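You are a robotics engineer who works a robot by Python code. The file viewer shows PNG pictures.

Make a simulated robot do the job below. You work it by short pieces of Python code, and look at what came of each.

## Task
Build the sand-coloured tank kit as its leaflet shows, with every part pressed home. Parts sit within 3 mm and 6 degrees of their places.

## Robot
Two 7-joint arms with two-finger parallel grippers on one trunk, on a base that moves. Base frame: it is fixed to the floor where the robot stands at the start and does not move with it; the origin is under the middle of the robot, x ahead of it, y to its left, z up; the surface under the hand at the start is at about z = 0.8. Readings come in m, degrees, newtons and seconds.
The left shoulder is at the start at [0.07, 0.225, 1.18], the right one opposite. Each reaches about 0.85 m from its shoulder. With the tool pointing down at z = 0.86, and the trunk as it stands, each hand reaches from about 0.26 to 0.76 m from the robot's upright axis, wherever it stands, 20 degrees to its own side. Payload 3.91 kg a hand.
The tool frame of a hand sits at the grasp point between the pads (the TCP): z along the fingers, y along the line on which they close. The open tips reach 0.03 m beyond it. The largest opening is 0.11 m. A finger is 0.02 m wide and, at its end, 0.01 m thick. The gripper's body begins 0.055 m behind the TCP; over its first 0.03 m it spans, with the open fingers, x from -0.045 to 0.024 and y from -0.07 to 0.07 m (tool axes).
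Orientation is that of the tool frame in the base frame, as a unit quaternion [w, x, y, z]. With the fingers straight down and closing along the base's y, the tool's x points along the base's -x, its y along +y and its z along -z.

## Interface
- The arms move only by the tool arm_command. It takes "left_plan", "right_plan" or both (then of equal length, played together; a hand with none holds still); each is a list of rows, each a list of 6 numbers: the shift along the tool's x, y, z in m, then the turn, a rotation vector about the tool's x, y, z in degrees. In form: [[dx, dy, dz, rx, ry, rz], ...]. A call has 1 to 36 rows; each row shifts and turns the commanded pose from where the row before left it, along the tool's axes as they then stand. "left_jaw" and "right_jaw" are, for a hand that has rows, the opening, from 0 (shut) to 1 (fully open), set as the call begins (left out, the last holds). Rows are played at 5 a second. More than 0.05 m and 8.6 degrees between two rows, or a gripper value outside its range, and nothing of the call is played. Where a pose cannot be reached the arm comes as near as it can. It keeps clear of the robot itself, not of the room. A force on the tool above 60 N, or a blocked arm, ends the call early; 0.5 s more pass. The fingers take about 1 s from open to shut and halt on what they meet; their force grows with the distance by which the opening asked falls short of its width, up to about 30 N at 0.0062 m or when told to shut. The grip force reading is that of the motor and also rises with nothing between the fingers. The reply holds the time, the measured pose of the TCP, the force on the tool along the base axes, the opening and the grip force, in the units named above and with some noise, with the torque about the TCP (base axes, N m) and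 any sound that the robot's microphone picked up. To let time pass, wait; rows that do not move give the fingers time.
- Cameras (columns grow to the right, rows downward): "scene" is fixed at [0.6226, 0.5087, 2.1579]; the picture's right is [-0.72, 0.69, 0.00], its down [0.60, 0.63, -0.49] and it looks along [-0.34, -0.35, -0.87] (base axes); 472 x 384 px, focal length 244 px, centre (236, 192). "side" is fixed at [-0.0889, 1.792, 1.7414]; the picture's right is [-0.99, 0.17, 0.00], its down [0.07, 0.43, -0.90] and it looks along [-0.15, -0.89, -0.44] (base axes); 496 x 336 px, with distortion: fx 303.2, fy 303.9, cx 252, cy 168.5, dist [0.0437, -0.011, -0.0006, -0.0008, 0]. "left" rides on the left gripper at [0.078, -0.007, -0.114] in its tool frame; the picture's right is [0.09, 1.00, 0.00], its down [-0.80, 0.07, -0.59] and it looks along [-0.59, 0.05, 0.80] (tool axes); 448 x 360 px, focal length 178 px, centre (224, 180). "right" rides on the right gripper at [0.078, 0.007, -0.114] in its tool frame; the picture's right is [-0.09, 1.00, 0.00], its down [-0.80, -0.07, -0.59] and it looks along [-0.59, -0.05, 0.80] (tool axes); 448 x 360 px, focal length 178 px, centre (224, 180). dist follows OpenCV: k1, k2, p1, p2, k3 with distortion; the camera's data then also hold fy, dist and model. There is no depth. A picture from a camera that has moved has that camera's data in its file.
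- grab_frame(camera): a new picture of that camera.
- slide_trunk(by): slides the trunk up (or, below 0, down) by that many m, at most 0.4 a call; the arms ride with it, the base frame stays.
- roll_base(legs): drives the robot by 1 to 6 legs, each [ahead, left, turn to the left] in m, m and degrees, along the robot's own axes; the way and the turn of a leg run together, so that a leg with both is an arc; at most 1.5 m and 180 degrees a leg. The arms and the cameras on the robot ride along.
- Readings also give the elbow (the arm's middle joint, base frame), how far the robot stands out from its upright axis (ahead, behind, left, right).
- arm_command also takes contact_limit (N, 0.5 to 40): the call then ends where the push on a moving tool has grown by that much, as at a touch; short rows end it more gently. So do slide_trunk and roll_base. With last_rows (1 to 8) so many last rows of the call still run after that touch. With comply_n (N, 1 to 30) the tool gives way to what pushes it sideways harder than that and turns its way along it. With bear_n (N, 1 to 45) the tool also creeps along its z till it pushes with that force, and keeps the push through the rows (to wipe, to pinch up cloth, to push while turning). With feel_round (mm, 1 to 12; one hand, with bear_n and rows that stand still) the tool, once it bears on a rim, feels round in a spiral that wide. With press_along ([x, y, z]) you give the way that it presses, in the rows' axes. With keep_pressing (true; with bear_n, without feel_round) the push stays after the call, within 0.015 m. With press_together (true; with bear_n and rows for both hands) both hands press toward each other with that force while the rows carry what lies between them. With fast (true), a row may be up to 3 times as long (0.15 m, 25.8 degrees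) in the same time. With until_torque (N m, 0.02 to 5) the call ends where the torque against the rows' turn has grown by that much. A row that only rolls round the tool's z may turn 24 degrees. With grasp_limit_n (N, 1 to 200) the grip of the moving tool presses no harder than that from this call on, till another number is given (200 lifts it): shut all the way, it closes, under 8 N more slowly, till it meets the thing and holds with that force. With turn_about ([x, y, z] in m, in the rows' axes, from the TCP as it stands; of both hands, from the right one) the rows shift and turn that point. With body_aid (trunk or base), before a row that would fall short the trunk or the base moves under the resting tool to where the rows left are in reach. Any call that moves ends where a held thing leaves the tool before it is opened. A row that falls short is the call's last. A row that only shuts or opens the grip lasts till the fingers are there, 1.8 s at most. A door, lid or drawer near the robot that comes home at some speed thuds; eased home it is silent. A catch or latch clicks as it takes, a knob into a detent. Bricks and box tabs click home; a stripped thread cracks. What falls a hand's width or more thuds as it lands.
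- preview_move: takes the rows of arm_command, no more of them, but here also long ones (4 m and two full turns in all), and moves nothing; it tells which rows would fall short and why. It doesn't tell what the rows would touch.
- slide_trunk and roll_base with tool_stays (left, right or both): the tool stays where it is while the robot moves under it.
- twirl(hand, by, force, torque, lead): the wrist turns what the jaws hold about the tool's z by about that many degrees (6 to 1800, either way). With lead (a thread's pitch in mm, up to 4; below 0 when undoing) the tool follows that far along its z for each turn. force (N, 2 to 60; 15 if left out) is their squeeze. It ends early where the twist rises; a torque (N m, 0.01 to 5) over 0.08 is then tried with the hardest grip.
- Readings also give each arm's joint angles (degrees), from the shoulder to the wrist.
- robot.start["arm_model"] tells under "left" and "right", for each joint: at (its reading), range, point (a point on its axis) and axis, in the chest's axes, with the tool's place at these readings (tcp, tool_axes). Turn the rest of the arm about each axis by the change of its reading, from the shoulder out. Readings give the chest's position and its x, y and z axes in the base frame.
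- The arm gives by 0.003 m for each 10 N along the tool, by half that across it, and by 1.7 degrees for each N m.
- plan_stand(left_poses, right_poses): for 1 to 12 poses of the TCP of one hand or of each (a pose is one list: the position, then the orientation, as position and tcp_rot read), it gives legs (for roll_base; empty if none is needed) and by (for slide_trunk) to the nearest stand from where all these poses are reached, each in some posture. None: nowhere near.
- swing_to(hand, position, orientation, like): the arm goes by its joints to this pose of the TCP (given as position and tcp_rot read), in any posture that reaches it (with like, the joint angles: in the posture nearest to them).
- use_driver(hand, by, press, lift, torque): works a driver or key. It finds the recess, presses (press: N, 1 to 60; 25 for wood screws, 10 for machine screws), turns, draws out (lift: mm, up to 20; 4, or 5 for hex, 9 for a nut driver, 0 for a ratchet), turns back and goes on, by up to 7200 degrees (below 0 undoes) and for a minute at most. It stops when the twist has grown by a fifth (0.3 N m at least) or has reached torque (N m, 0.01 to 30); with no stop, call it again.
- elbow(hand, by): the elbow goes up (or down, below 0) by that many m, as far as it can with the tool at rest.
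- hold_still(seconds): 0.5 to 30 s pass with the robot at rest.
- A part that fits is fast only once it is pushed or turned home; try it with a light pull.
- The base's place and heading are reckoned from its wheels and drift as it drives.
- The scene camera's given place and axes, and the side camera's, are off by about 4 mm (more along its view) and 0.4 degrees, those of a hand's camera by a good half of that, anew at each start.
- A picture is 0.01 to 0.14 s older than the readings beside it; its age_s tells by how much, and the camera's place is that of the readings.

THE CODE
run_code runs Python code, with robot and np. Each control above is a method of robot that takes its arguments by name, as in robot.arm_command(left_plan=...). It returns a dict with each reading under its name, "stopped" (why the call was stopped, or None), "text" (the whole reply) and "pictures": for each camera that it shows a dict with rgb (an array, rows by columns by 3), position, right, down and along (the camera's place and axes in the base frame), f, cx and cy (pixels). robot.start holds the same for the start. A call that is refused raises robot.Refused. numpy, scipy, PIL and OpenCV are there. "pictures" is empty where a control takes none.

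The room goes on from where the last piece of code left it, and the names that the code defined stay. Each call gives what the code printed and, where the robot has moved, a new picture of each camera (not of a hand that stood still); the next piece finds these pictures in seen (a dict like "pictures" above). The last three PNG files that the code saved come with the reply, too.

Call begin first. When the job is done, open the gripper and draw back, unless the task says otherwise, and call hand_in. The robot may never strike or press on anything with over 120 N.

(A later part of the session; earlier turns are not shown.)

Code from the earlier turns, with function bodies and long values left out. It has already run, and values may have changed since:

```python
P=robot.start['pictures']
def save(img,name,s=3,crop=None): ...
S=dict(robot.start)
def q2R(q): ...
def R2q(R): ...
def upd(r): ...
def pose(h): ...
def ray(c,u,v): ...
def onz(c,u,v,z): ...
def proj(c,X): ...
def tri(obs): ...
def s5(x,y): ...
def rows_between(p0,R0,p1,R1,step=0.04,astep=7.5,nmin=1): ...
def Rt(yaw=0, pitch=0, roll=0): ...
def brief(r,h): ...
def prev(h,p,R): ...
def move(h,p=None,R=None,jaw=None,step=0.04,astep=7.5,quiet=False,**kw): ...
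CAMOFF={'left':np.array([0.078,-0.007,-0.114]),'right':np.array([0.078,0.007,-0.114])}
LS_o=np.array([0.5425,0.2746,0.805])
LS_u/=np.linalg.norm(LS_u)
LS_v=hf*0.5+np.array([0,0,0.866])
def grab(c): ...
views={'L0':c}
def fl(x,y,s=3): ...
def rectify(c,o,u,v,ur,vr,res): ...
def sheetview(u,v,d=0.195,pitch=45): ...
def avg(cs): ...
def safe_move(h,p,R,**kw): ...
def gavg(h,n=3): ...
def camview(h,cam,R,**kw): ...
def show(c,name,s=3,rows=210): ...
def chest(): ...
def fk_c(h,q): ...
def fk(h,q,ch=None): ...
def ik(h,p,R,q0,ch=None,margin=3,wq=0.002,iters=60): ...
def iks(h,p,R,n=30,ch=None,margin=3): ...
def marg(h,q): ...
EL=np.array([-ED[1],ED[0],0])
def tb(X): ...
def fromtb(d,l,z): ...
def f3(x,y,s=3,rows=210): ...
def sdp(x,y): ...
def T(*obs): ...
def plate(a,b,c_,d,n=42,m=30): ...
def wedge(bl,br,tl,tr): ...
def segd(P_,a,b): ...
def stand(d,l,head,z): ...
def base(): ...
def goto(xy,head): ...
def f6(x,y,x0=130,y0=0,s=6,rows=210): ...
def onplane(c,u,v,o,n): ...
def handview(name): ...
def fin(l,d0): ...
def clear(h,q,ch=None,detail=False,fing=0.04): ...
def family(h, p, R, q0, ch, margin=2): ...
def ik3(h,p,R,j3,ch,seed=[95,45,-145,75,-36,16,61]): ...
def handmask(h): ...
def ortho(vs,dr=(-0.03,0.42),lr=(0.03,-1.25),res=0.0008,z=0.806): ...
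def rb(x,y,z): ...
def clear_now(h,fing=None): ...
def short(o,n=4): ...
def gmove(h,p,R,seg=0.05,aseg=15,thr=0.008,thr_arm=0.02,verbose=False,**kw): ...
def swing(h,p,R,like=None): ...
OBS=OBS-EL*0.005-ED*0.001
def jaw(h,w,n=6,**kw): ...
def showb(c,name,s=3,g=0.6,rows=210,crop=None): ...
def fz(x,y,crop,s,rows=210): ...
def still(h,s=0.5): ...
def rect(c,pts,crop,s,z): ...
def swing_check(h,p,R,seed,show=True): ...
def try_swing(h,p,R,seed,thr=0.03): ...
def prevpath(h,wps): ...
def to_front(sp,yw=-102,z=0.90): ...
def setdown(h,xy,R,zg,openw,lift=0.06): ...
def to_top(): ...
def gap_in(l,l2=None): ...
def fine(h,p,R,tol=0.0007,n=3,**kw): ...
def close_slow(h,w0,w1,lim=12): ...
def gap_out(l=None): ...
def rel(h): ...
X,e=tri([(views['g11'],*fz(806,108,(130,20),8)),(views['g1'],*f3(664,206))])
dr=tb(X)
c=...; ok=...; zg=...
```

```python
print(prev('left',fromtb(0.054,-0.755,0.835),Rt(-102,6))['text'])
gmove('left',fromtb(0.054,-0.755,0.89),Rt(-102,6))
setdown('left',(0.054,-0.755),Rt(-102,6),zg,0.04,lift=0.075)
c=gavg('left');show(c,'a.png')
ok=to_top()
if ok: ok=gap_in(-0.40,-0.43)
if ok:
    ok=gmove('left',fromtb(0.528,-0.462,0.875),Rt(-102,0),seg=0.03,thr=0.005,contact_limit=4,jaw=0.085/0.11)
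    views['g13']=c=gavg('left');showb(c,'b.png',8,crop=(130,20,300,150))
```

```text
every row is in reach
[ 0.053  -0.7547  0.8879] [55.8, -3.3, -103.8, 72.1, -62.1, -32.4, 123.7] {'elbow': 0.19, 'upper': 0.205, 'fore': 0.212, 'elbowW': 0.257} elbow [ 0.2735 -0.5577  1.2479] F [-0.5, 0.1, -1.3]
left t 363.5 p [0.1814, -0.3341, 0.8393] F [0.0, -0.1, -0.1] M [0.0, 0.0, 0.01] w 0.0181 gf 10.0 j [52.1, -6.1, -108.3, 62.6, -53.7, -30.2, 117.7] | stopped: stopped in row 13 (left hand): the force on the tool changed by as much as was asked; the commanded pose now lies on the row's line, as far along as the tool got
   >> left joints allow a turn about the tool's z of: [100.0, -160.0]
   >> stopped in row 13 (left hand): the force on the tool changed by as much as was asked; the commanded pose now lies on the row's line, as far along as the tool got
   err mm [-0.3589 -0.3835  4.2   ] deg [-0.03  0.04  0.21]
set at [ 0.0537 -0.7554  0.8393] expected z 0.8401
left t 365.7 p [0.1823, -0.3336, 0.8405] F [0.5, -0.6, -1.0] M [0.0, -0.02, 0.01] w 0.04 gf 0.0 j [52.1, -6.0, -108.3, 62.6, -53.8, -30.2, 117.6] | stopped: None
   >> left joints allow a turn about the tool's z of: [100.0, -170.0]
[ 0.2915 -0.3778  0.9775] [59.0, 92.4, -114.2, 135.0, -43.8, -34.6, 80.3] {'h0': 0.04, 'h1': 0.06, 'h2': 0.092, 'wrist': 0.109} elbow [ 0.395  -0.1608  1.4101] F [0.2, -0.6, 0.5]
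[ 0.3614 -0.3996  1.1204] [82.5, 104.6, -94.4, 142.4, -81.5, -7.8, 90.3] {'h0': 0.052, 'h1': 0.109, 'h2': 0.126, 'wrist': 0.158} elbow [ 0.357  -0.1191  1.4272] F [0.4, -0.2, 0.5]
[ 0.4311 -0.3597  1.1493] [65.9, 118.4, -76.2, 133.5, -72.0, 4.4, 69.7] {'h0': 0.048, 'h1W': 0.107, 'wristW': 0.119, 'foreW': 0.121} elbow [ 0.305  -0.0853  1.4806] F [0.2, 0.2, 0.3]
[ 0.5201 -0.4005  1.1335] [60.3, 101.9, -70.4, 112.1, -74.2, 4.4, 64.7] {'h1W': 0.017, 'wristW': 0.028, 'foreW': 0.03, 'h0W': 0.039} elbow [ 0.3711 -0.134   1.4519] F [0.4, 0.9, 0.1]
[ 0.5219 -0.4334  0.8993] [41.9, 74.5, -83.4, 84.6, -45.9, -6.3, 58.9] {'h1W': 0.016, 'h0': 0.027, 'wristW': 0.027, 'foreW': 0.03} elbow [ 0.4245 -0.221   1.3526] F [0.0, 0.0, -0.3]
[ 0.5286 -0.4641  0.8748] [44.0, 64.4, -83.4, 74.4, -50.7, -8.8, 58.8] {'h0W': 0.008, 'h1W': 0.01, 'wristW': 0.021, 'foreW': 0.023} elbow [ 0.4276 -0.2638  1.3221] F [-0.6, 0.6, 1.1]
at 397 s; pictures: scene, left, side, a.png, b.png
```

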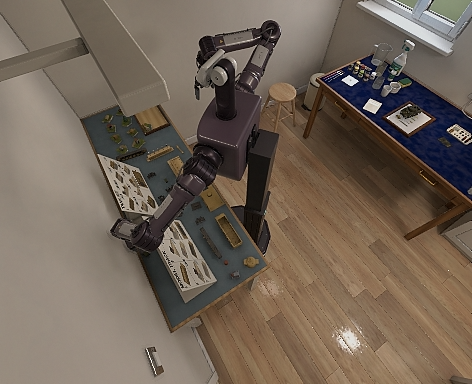

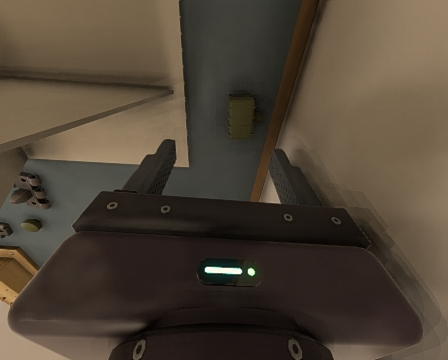

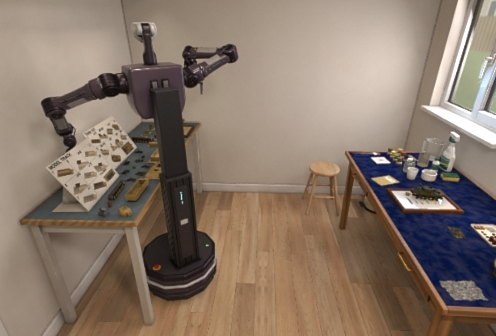

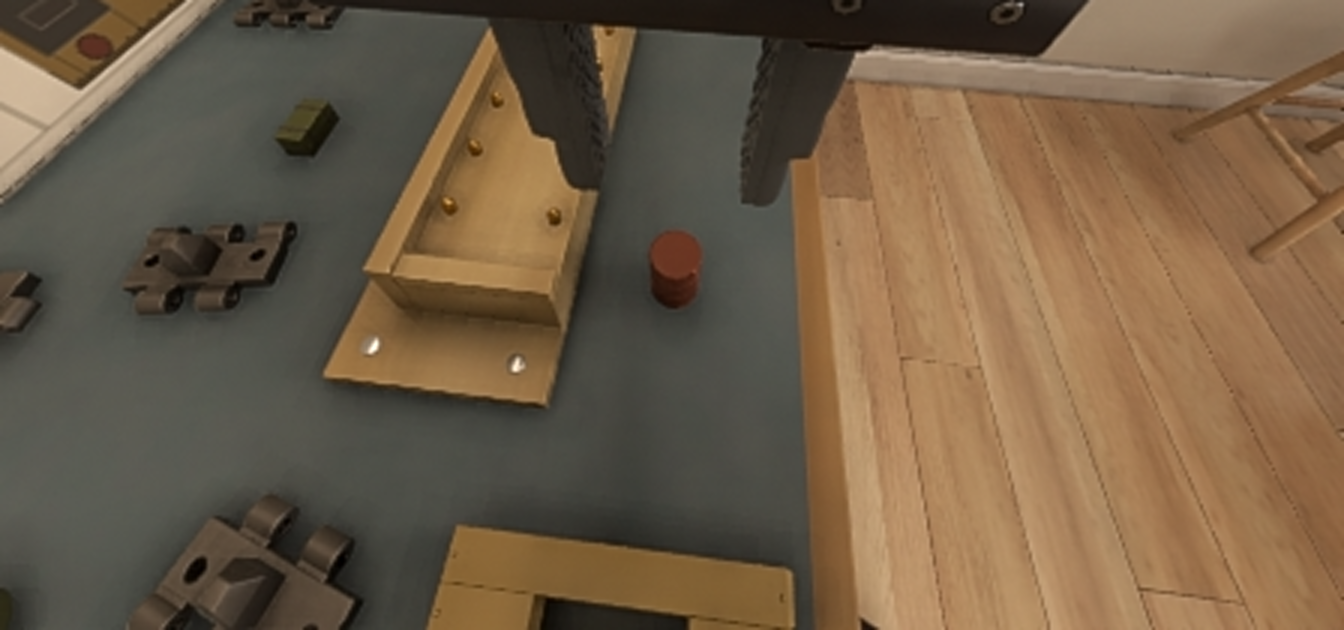

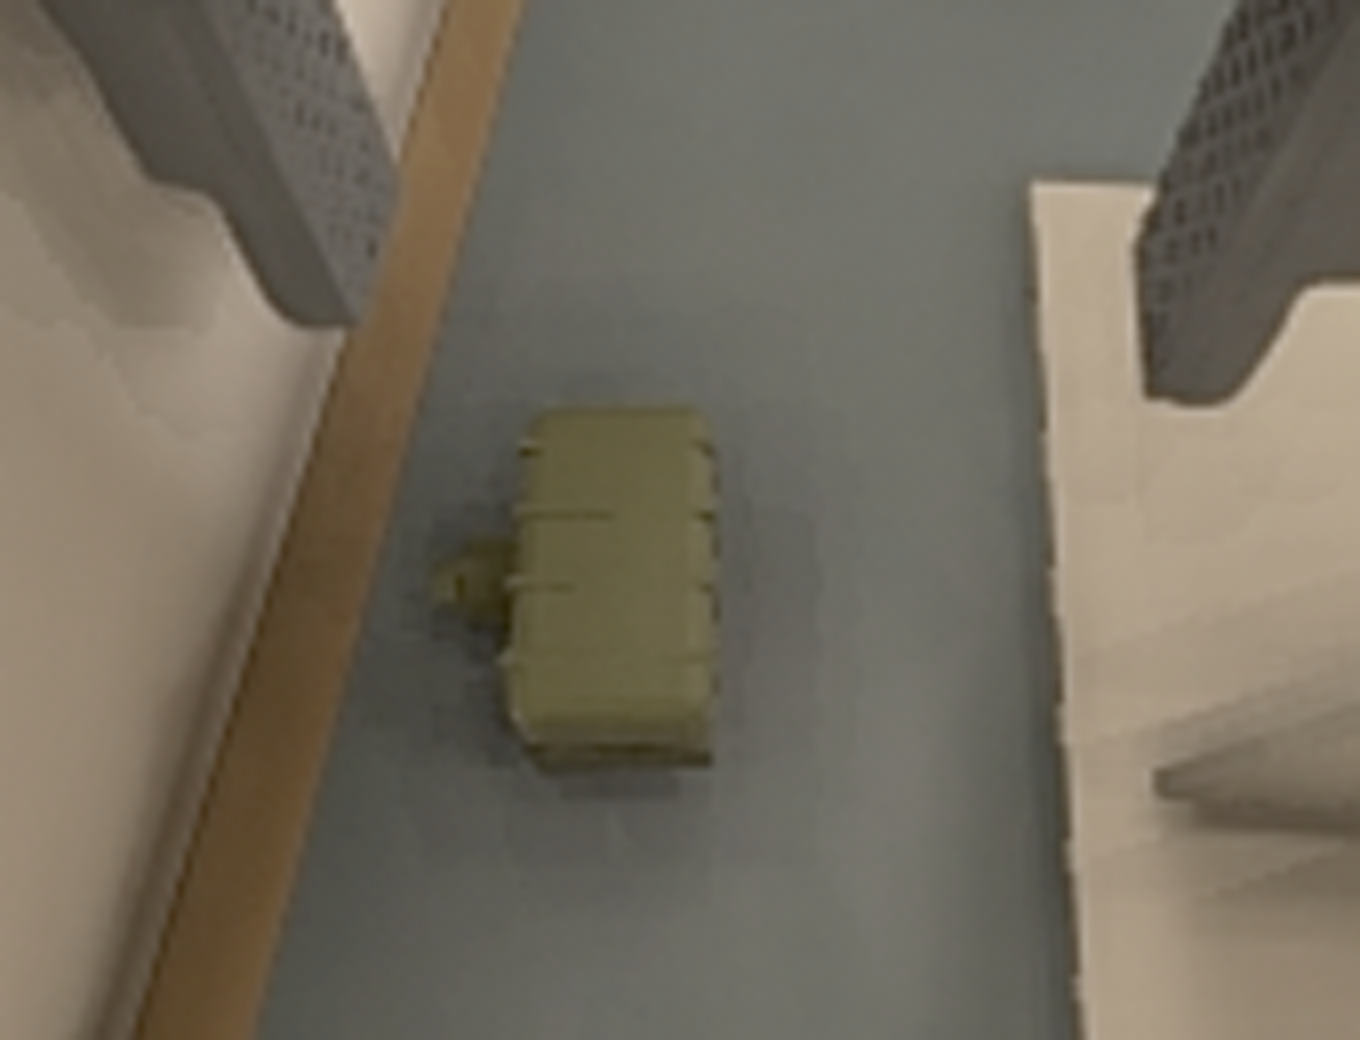

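```python
ce,ang=rect(views['g13'],[(527,408),(710,408),(712,715),(508,712)],(130,20),8,0.826)
jaw('left',0.079,3)
ok=gmove('left',fromtb(0.531,ce[1],0.875),Rt(-102+ang*0.5,0),seg=0.03,thr=0.003,contact_limit=4,step=0.01)
if ok: ok=gmove('left',fromtb(0.531,ce[1],0.84),Rt(-102+ang*0.5,0),seg=0.018,thr=0.003,contact_limit=3,step=0.004)
c=gavg('left');showb(c,'a.png',8,crop=(130,0,300,130))
if ok:
    close_slow('left',0.070,0.038,lim=10)
    zg=S['left_position'][2];Rg=pose('left')[1]
    c=gavg('left');showb(c,'b.png',8,crop=(130,0,300,130))
```

```text
centre [ 0.542  -0.4372  0.826 ] w 0.0222 l 0.0347 ang 6.8
left t 399.1 p [0.7067, -0.1478, 0.8746] F [-0.4, -0.2, 0.6] M [0.0, 0.0, -0.01] w 0.0798 gf 0.0 j [43.9, 64.4, -83.4, 74.5, -50.6, -8.8, 58.7] | stopped: None
   >> left joints allow a turn about the tool's z of: [250.0, -120.0]
[ 0.5313 -0.4363  0.874 ] [41.3, 68.1, -82.8, 76.4, -48.2, -7.4, 60.8] {'h1W': 0.005, 'h0W': 0.007, 'h0': 0.012, 'wristW': 0.018} elbow [ 0.4242 -0.2479  1.3309] F [0.1, 0.3, 0.6]
[ 0.532  -0.4378  0.8406] [42.3, 63.4, -87.9, 69.6, -44.3, -5.0, 59.6] {'h1W': 0.005, 'h0W': 0.007, 'h0': 0.008, 'wristW': 0.017} elbow [ 0.4221 -0.2623  1.3121] F [0.3, 0.8, 0.0]
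left t 410.8 p [0.7152, -0.123, 0.8409] F [-0.4, 0.1, -0.3] M [-0.01, -0.05, -0.01] w 0.0327 gf 8.5 j [42.1, 63.6, -87.8, 70.0, -43.9, -5.4, 59.7] | stopped: None
   >> left joints allow a turn about the tool's z of: [250.0, -360.0]
at 411 s; pictures: scene, left, side, a.png, b.png
```

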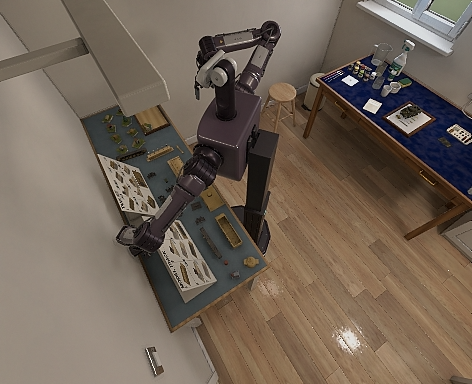

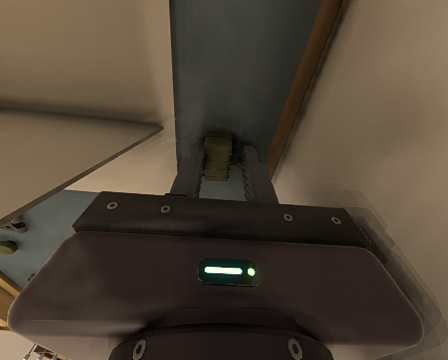

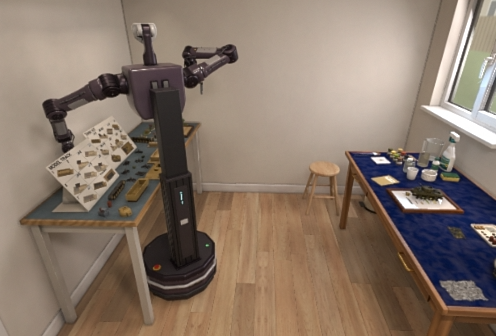

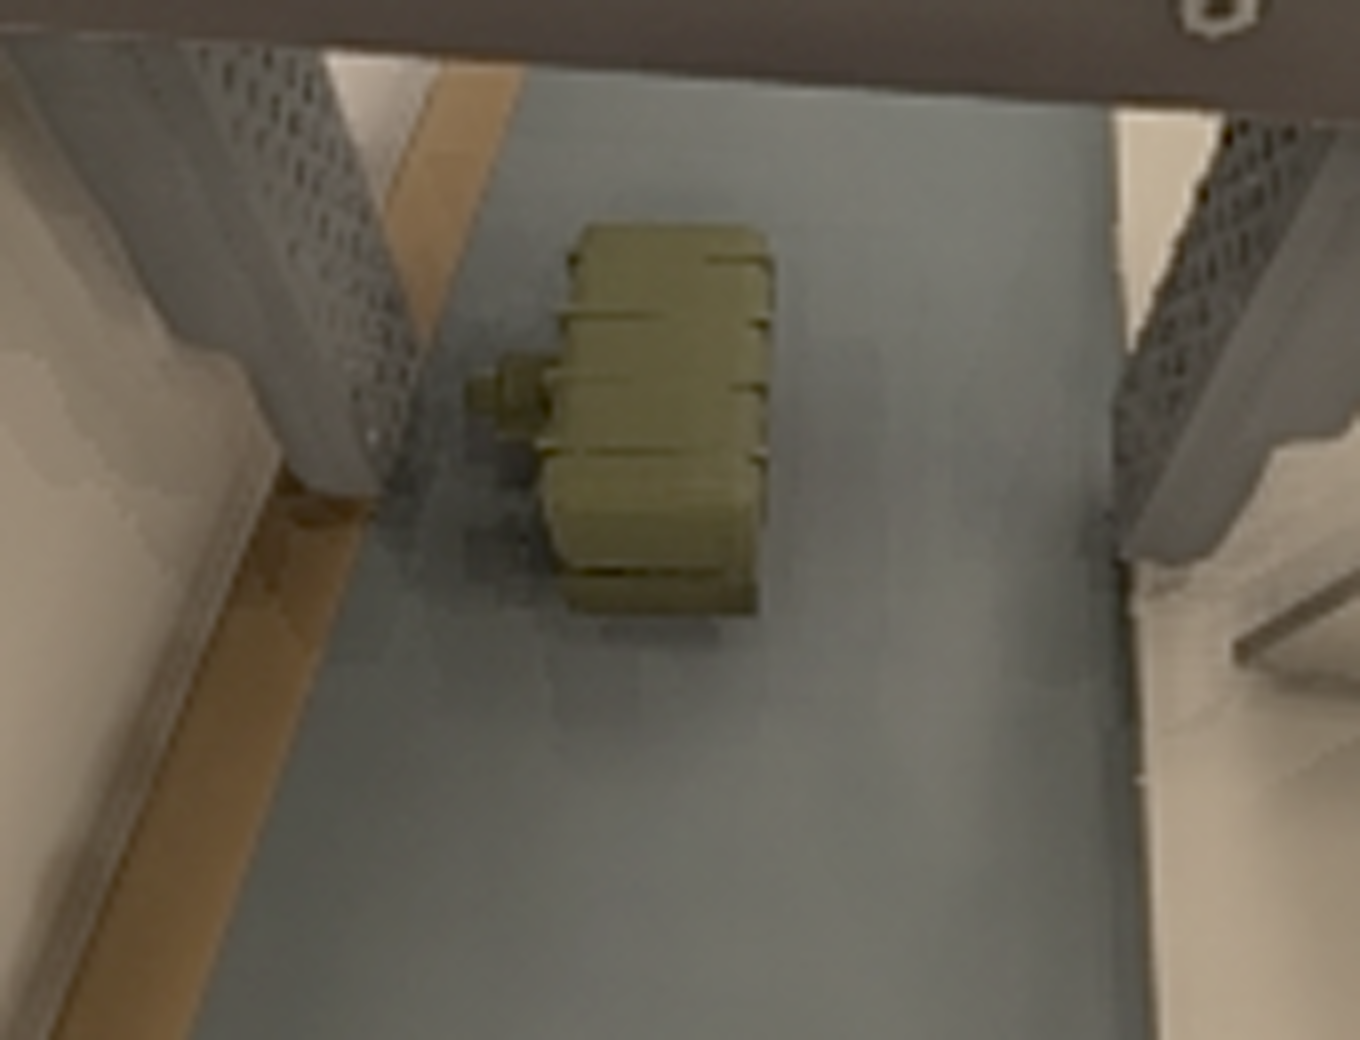

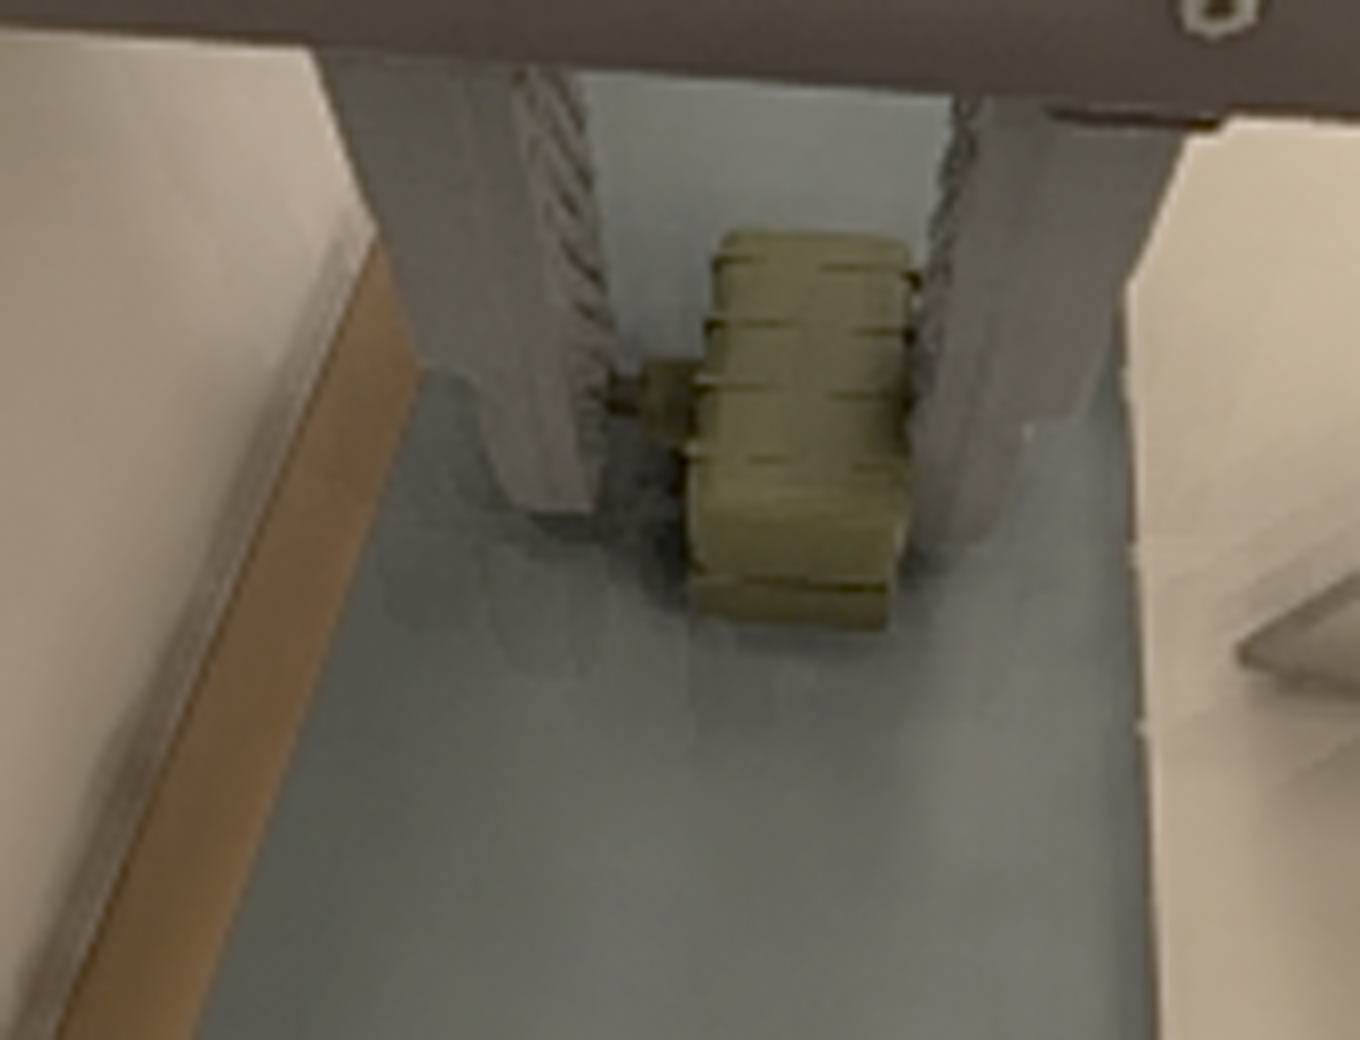

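```python
zg_gear=zg
move('left',fromtb(0.527,-0.437,0.87),Rt(-101,0),step=0.008,quiet=True,contact_limit=5)
ok=gmove('left',fromtb(0.521,-0.41,0.905),Rt(-102,3),seg=0.04,contact_limit=5)
if ok: ok=gmove('left',fromtb(0.520,-0.40,1.15),Rt(-102,5),seg=0.04,contact_limit=5)
if ok: ok=gmove('left',fromtb(0.43,-0.36,1.16),Rt(-102,5),seg=0.05)
if ok: ok=to_front((0.17,-0.60),yw=-90,z=0.97)
print(ok,S['left_grip_width'])
c=gavg('left');show(c,'b.png')
```

```text
[ 0.5197 -0.41    0.9029] [42.3, 78.2, -85.7, 87.2, -44.1, -5.1, 58.7] {'h1W': 0.018, 'h1': 0.029, 'wristW': 0.029, 'h0': 0.03} elbow [ 0.421  -0.2073  1.3643] F [0.3, -0.3, -0.1]
[ 0.5205 -0.4016  1.1512] [56.1, 102.6, -63.2, 112.7, -76.4, 6.1, 65.4] {'h1W': 0.018, 'wristW': 0.029, 'foreW': 0.031, 'h0W': 0.042} elbow [ 0.3719 -0.1347  1.4567] F [0.1, 0.4, -0.4]
[ 0.433  -0.3594  1.1594] [57.7, 120.2, -68.8, 133.8, -69.0, 7.8, 71.0] {'h0': 0.058, 'h1W': 0.105, 'wristW': 0.116, 'foreW': 0.118} elbow [ 0.3054 -0.0861  1.5004] F [0.3, -0.6, -0.6]
[ 0.3596 -0.3984  1.1193] [52.4, 106.4, -68.2, 143.5, -73.2, -5.7, 91.2] {'h0': 0.056, 'h1': 0.108, 'h2': 0.127, 'wrist': 0.158} elbow [ 0.3616 -0.1233  1.4674] F [-0.1, 0.0, 1.2]
[ 0.2902 -0.3799  0.98  ] [33.5, 92.1, -88.9, 135.0, -43.4, -34.2, 81.2] {'h0': 0.045, 'h1': 0.062, 'h2': 0.094, 'wrist': 0.111} elbow [ 0.3965 -0.1595  1.4162] F [0.0, -0.1, -0.3]
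[ 0.1692 -0.599   0.9696] [63.4, 30.6, -102.7, 114.7, -75.1, -31.9, 147.8] {'elbowW': 0.122, 'upperW': 0.137, 'foreW': 0.144, 'elbow': 0.165} elbow [ 0.4061 -0.4464  1.2979] F [0.0, -0.6, 0.3]
True 0.0327
at 440 s; pictures: scene, left, side, b.png
```

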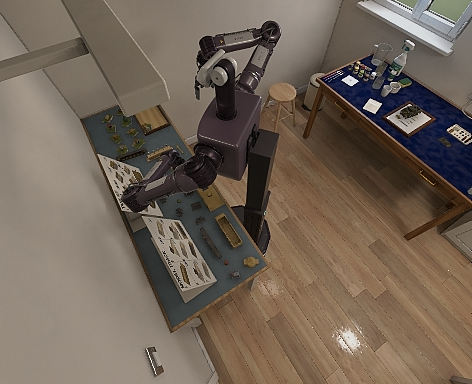

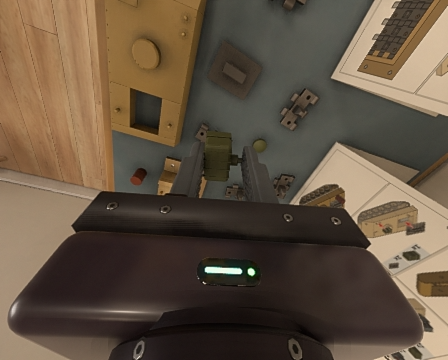

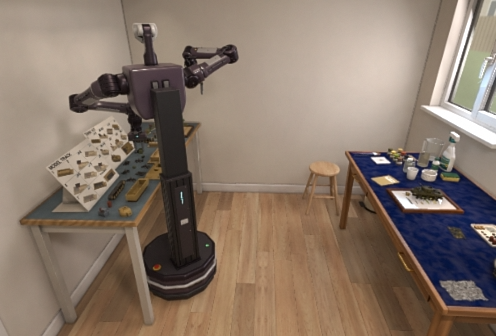

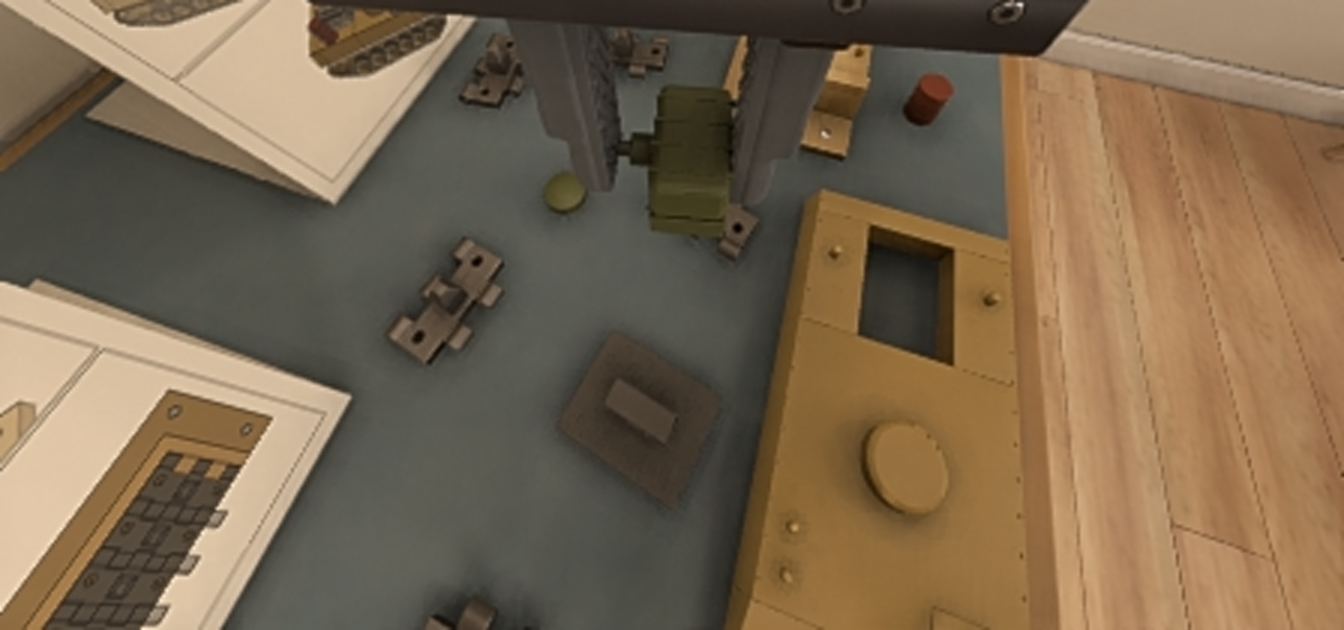

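```python
goto(fromtb(-0.31,-0.36,0),-12)
move('left',rb(0.36,0.16,1.20),Rt(-25,0))
r=upd(robot.slide_trunk(by=-0.18));print(S['chest position'],S['left_position'],S['right_position'])
```

```text
base [ -0.0875   0.1303 -11.4   ] [-0.3059 -0.3571  0.8   ] None
left t 444.7 p [0.2072, 0.1499, 0.9716] F [0.4, 0.0, 0.2] M [0.0, 0.01, 0.01] w 0.0327 gf 8.4 j [63.4, 30.4, -102.6, 114.5, -75.1, -31.9, 147.8] | stopped: None
right t 444.7 p [0.1571, -0.2871, 1.2883] F [-0.2, -0.5, 0.7] M [-0.03, -0.03, 0.02] w 0.1102 gf 0.0 j [25.7, 115.3, -5.1, 138.7, -81.3, 22.6, 153.7] | stopped: None
left t 447.2 p [0.2961, 0.2192, 1.1985] F [0.8, -1.0, -1.2] M [0.01, -0.03, 0.02] w 0.0327 gf 8.2 j [120.9, 46.1, -116.0, 131.2, -73.8, 13.8, 159.0] | stopped: None
   >> left joints allow a turn about the tool's z of: [330.0, -10.0]
   err mm [-0.9228  3.2133 -1.5   ] deg [-0.09  0.14 -0.07]
[-0.0867, 0.1301, 1.2479] [0.2966, 0.2184, 1.0194] [0.1581, -0.2864, 1.1092]
at 450 s; pictures: scene, right, left, side
```

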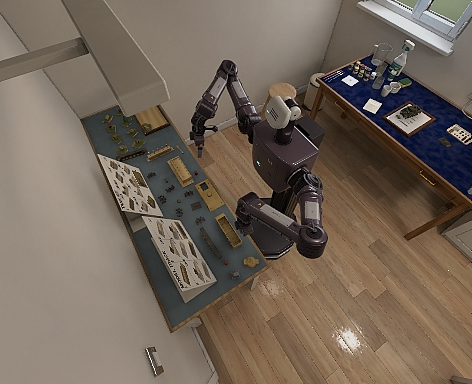

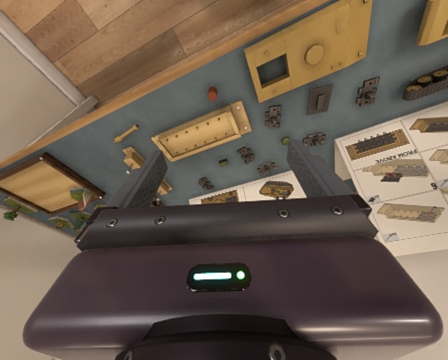

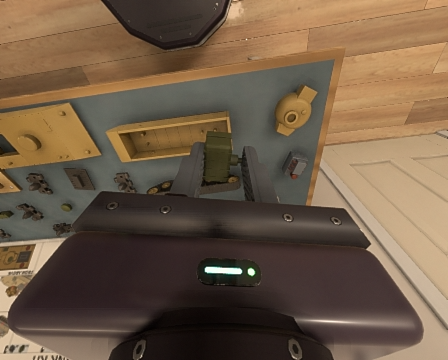

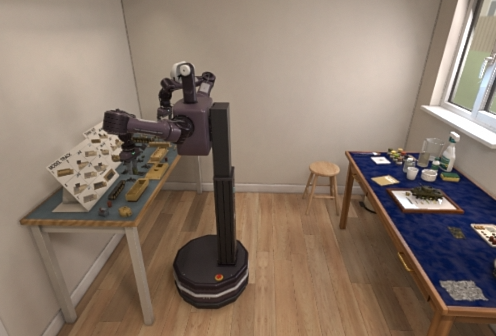

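```python
OBS=OBS+EL*0.002
LS_c=LS_o+LS_u*0.21+LS_v*0.12
def look_pose(h,target,dist,R,row=70):
    c=CAMAX[h];d=c[2]+c[1]*(row-180)/177.8;d/=np.linalg.norm(d)
    return target-R@d*dist-R@CAMOFF[h]
CAMAX={}
for h in ('left','right'):
    cc=P[h];Rr=q2R(robot.start[h+'_tcp_rot']);CAMAX[h]=np.array([Rr.T@cc['right'],Rr.T@cc['down'],Rr.T@cc['along']])
CAL={'left':[],'right':[]}
def calviews(h,lst,tg):
    for yaw,pitch,roll,dist in lst:
        R=Rt(yaw,pitch,roll);p=look_pose(h,tg,dist,R)
        q,e=ik(h,p,R,S[h+'_joint angles'])
        cl_=clear(h,q,None,False,0.07)
        t=prev(h,p,R)['text']
        if 'every row is in reach' in t and cl_>0.035 and p[2]>0.93:
            move(h,p,R,quiet=True);upd(robot.hold_still(seconds=0.5));CAL[h].append(gavg(h,4));print('ok',yaw,pitch,roll,dist,round(cl_,3),short(clear_now(h),1))
        else: print('skip',yaw,pitch,roll,dist,round(cl_,3),p[2].round(3),t[:90])
calviews('left',[(-20,30,0,0.30),(-15,45,0,0.26),(-45,45,0,0.27),(-60,35,0,0.30),(-30,40,40,0.28),(-20,30,80,0.30),(-12,45,60,0.26),(-12,20,40,0.30),(-12,15,10,0.28),(0,50,30,0.28),(-20,55,10,0.36)],LS_c)
```

```text
ok -20 30 0 0.3 0.092 {'h0': 0.1}
ok -15 45 0 0.26 0.089 {'h0': 0.089}
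ok -45 45 0 0.27 0.061 {'h0': 0.08}
ok -60 35 0 0.3 0.054 {'h0': 0.079}
ok -30 40 40 0.28 0.089 {'h0': 0.104}
ok -20 30 80 0.3 0.099 {'h0': 0.119}
ok -12 45 60 0.26 0.087 {'h0': 0.094}
ok -12 20 40 0.3 0.057 {'h0': 0.075}
ok -12 15 10 0.28 0.04 {'h0': 0.045}
ok 0 50 30 0.28 0.108 {'h0': 0.114}
ok -20 55 10 0.36 0.192 {'h0': 0.207}
at 471 s; pictures: scene, left, side
```

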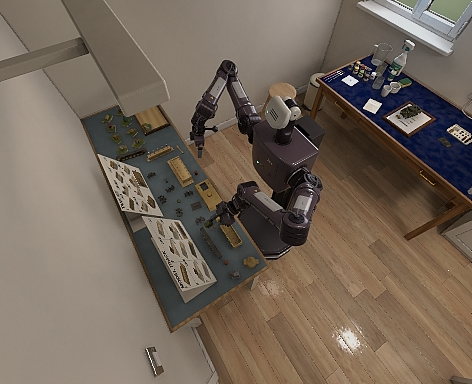

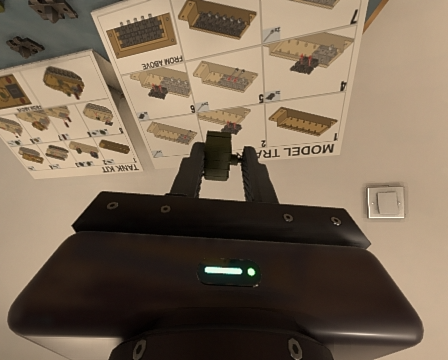

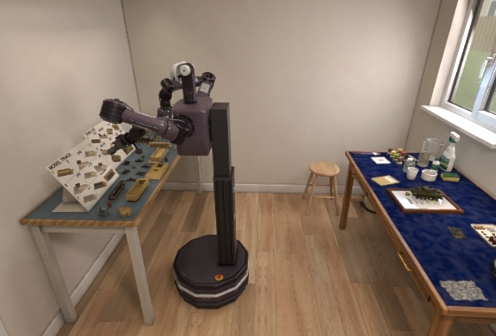

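```python
safe_move('left',fromtb(0.08,0.02,1.08),Rt(-20,0),quiet=True)
safe_move('right',fromtb(0.15,-0.55,1.06),Rt(-12,20),quiet=True)
tg=LS_o+LS_u*0.30+LS_v*0.12
calviews('right',[(-12,30,0,0.30),(-5,45,0,0.26),(20,45,0,0.27),(25,35,20,0.30),(10,40,45,0.28),(0,30,70,0.30),(-12,45,50,0.26),(0,20,35,0.30),(-5,17,0,0.28),(-25,45,-10,0.28),(0,55,0,0.36)],tg)
```

```text
NOT MOVED left [0.3684 0.4189 1.08  ] left hand would fall short: row 8 (row 8: joint 3, 5 at its end (1 is at the shoulder); short by 0.026 m and 5.0 degrees; another posture of the arm reaches the last pose; with body_aid the robot looks for a place from which the rows are in reach)
skip -12 30 0 0.3 0.114 1.096 right hand would fall short: row 4, 5, 6 (row 4: joint 1, 2 at its end (1 is at the should
skip -5 45 0 0.26 0.096 1.052 right hand would fall short: row 5, 6 (row 5: joint 1, 2 at its end (1 is at the shoulder)
ok 20 45 0 0.27 0.066 {'h0': 0.065}
ok 25 35 20 0.3 0.07 {'h0': 0.07}
skip 10 40 45 0.28 0.086 1.058 right hand would fall short: row 6 (row 6: joint 1, 7 at its end (1 is at the shoulder); s
skip 0 30 70 0.3 0.098 1.076 right hand would fall short: row 6, 7, 8, 9, 10 (row 6: joint 1, 7 at its end (1 is at the
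skip -12 45 50 0.26 0.099 1.034 right hand would fall short: row 5, 6, 7, 8, 9 (row 5: joint 1, 7 at its end (1 is at the 
skip 0 20 35 0.3 0.101 1.097 right hand would fall short: row 2, 3, 4, 5, 6 (row 2: joint 1, 2 at its end (1 is at the 
skip -5 17 0 0.28 0.081 1.083 right hand would fall short: row 1, 2, 3, 4 (row 1: joint 1, 2 at its end (1 is at the sho
skip -25 45 -10 0.28 0.125 1.065 right hand would fall short: row 2, 3, 4, 5 (row 2: joint 1, 2 at its end (1 is at the sho
ok 0 55 0 0.36 0.194 {'h0': 0.192}
at 479 s; pictures: scene, right, side
```

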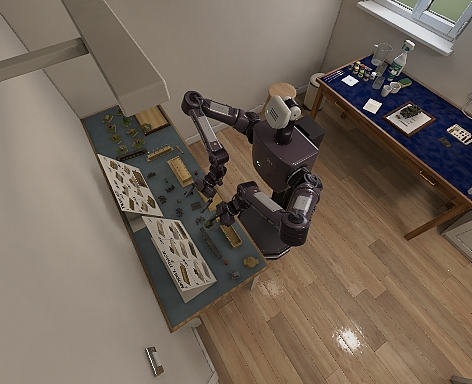

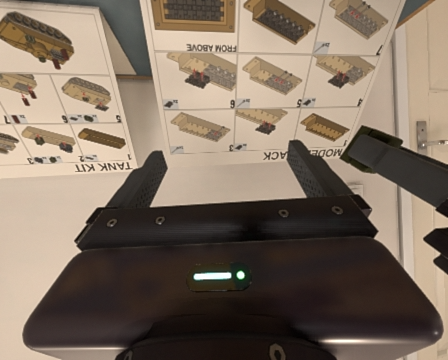

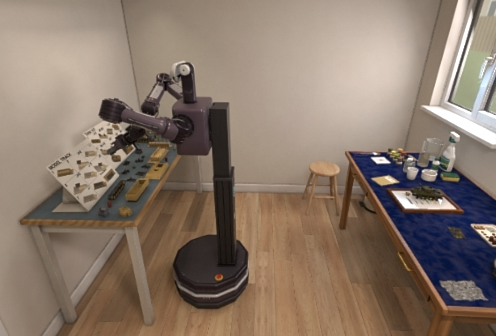

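```python
def must(x):
    if x is None or x is False: raise RuntimeError('move not done')
    return x
must(safe_move('right',fromtb(0.12,-0.60,1.08),Rt(-12,25)))
must(safe_move('left',fromtb(0.12,-0.12,1.06),Rt(-25,10)))
c=gavg('left');showb(c,'a.png',8,crop=(170,0,280,100));showb(CAL['left'][0],'b.png',8,crop=(170,0,280,100))
for tgt in [(0.12,-0.55,1.10)]:
    for seed in ([120,30,-115,120,-70,20,150],[100,20,-100,120,-70,20,150]):
        swing_check('right',fromtb(*tgt),Rt(-12,25),seed)
```

```text
right t 480.9 p [0.2796, -0.1966, 1.0802] F [0.2, -0.5, -0.6] M [0.02, 0.0, 0.02] w 0.1102 gf 0.0 j [-42.2, 113.9, 55.7, 136.1, -74.4, -3.4, 157.1] | stopped: None
   >> right joints allow a turn about the tool's z of: [10.0, -330.0]
   err mm [ 1.0409 -0.7629  0.2   ] deg [0.07 0.02 0.02]
left t 483.5 p [0.3765, 0.2715, 1.0609] F [0.9, -0.3, -0.5] M [-0.02, 0.0, 0.03] w 0.0327 gf 8.6 j [128.3, 59.1, -119.3, 125.2, -76.1, 9.7, 140.5] | stopped: None
   >> left joints allow a turn about the tool's z of: [310.0, -30.0]
   err mm [-1.9116 -2.1621  0.9   ] deg [-0.05 -0.22 -0.17]
[ 133.   55. -116.  134.  -75.    0.  168.] res 0.0 clear 0.266 tcp [ 0.1053 -0.6737  1.0774] [ 0.12   -0.5118  1.1   ] tilt 32
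[ 125.   57. -107.  134.  -80.   -2.  167.] res 0.0001 clear 0.265 tcp [ 0.1034 -0.6786  1.0757] [ 0.12   -0.5279  1.1   ] tilt 30
at 484 s; pictures: scene, right, left, side, a.png, b.png
```

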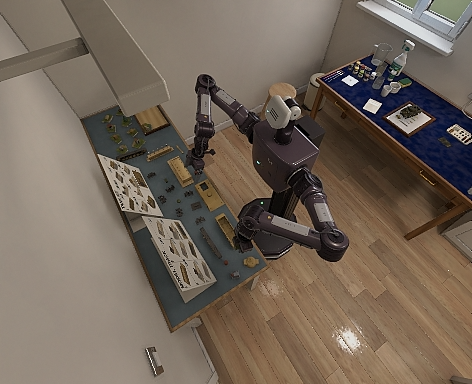

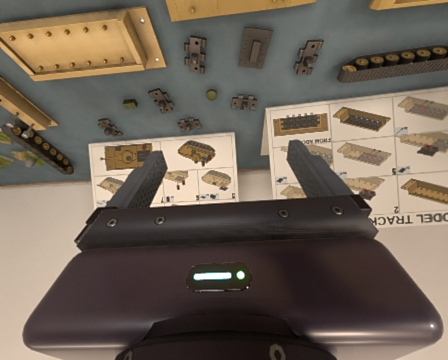

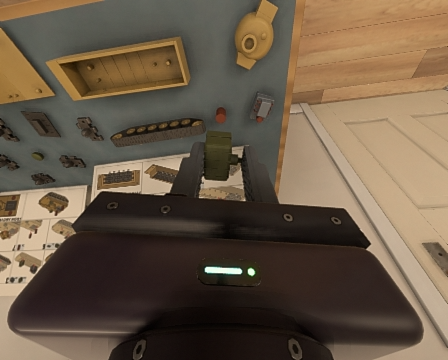

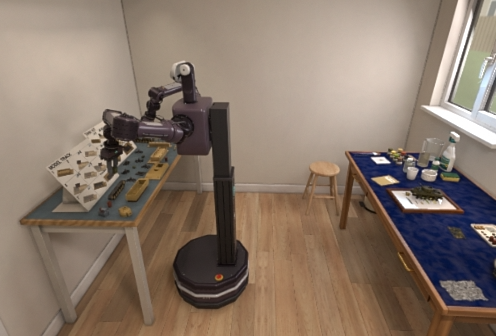

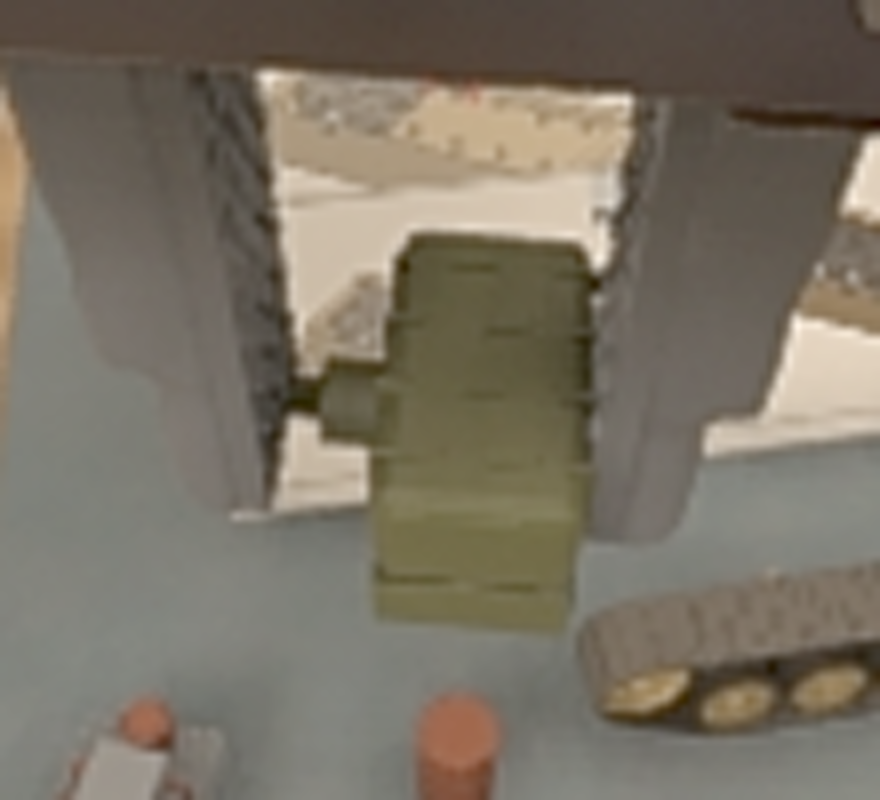

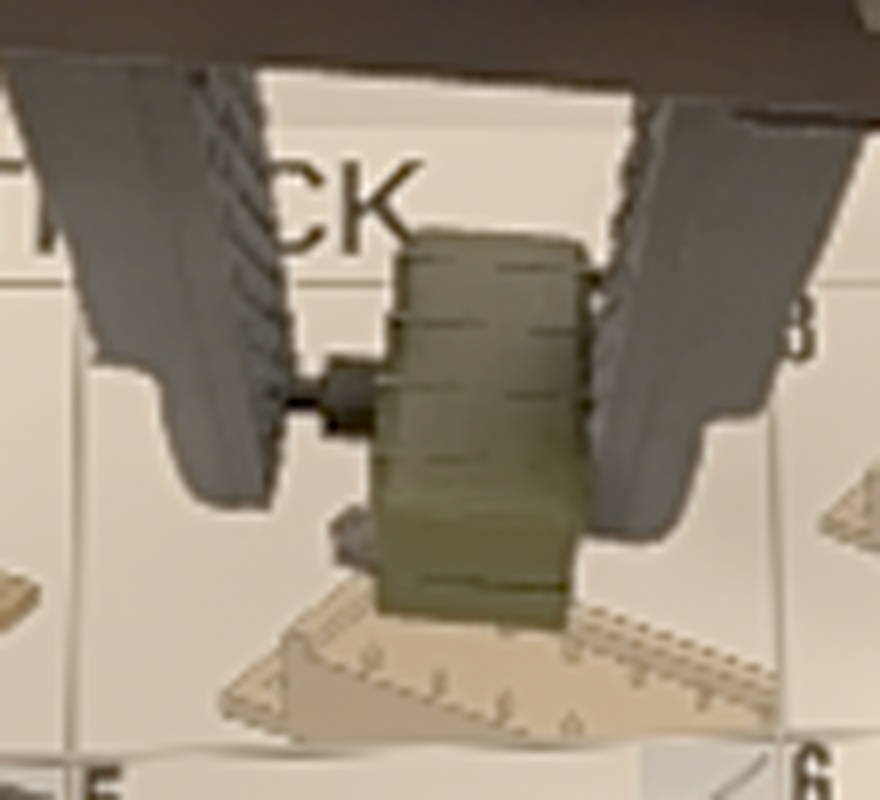

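```python
must(safe_move('left',fromtb(0.10,-0.06,1.04),Rt(-25,10),quiet=True))
must(try_swing('right',fromtb(0.12,-0.55,1.10),Rt(-5,25),[133,55,-116,134,-75,0,160]))
tg=LS_o+LS_u*0.32+LS_v*0.12
calviews('right',[(-5,30,0,0.30),(-5,45,0,0.26),(10,40,-40,0.28),(0,30,-70,0.30),(-12,45,-55,0.26),(0,20,-35,0.30),(-5,17,-10,0.28),(-25,45,-25,0.28),(35,35,-10,0.28)],tg)
must(safe_move('right',fromtb(0.12,-0.55,1.08),Rt(0,20),quiet=True))
```

```text
[ 133.   58. -116.  135.  -73.    1.  158.] res 0.0 clear 0.265 tcp [ 0.106  -0.6748  1.0794] [ 0.12   -0.5189  1.1   ] tilt 32
right t 491.5 p [0.2884, -0.1462, 1.0993] F [-0.3, 0.1, -0.2] M [0.03, 0.0, 0.0] w 0.1102 gf 0.2 j [131.0, 59.3, -112.1, 135.7, -75.8, 0.5, 159.0] | stopped: None
ok -5 30 0 0.3 0.092 {'h0': 0.094}
ok -5 45 0 0.26 0.083 {'h0': 0.081}
ok 10 40 -40 0.28 0.081 {'h0': 0.079}
ok 0 30 -70 0.3 0.094 {'h0': 0.095}
ok -12 45 -55 0.26 0.081 {'h0': 0.079}
ok 0 20 -35 0.3 0.054 {'h0': 0.056}
ok -5 17 -10 0.28 0.04 {'h0': 0.038}
ok -25 45 -25 0.28 0.101 {'h0': 0.1}
ok 35 35 -10 0.28 0.047 {'h0': 0.048}
at 512 s; pictures: scene, right, left, side
```

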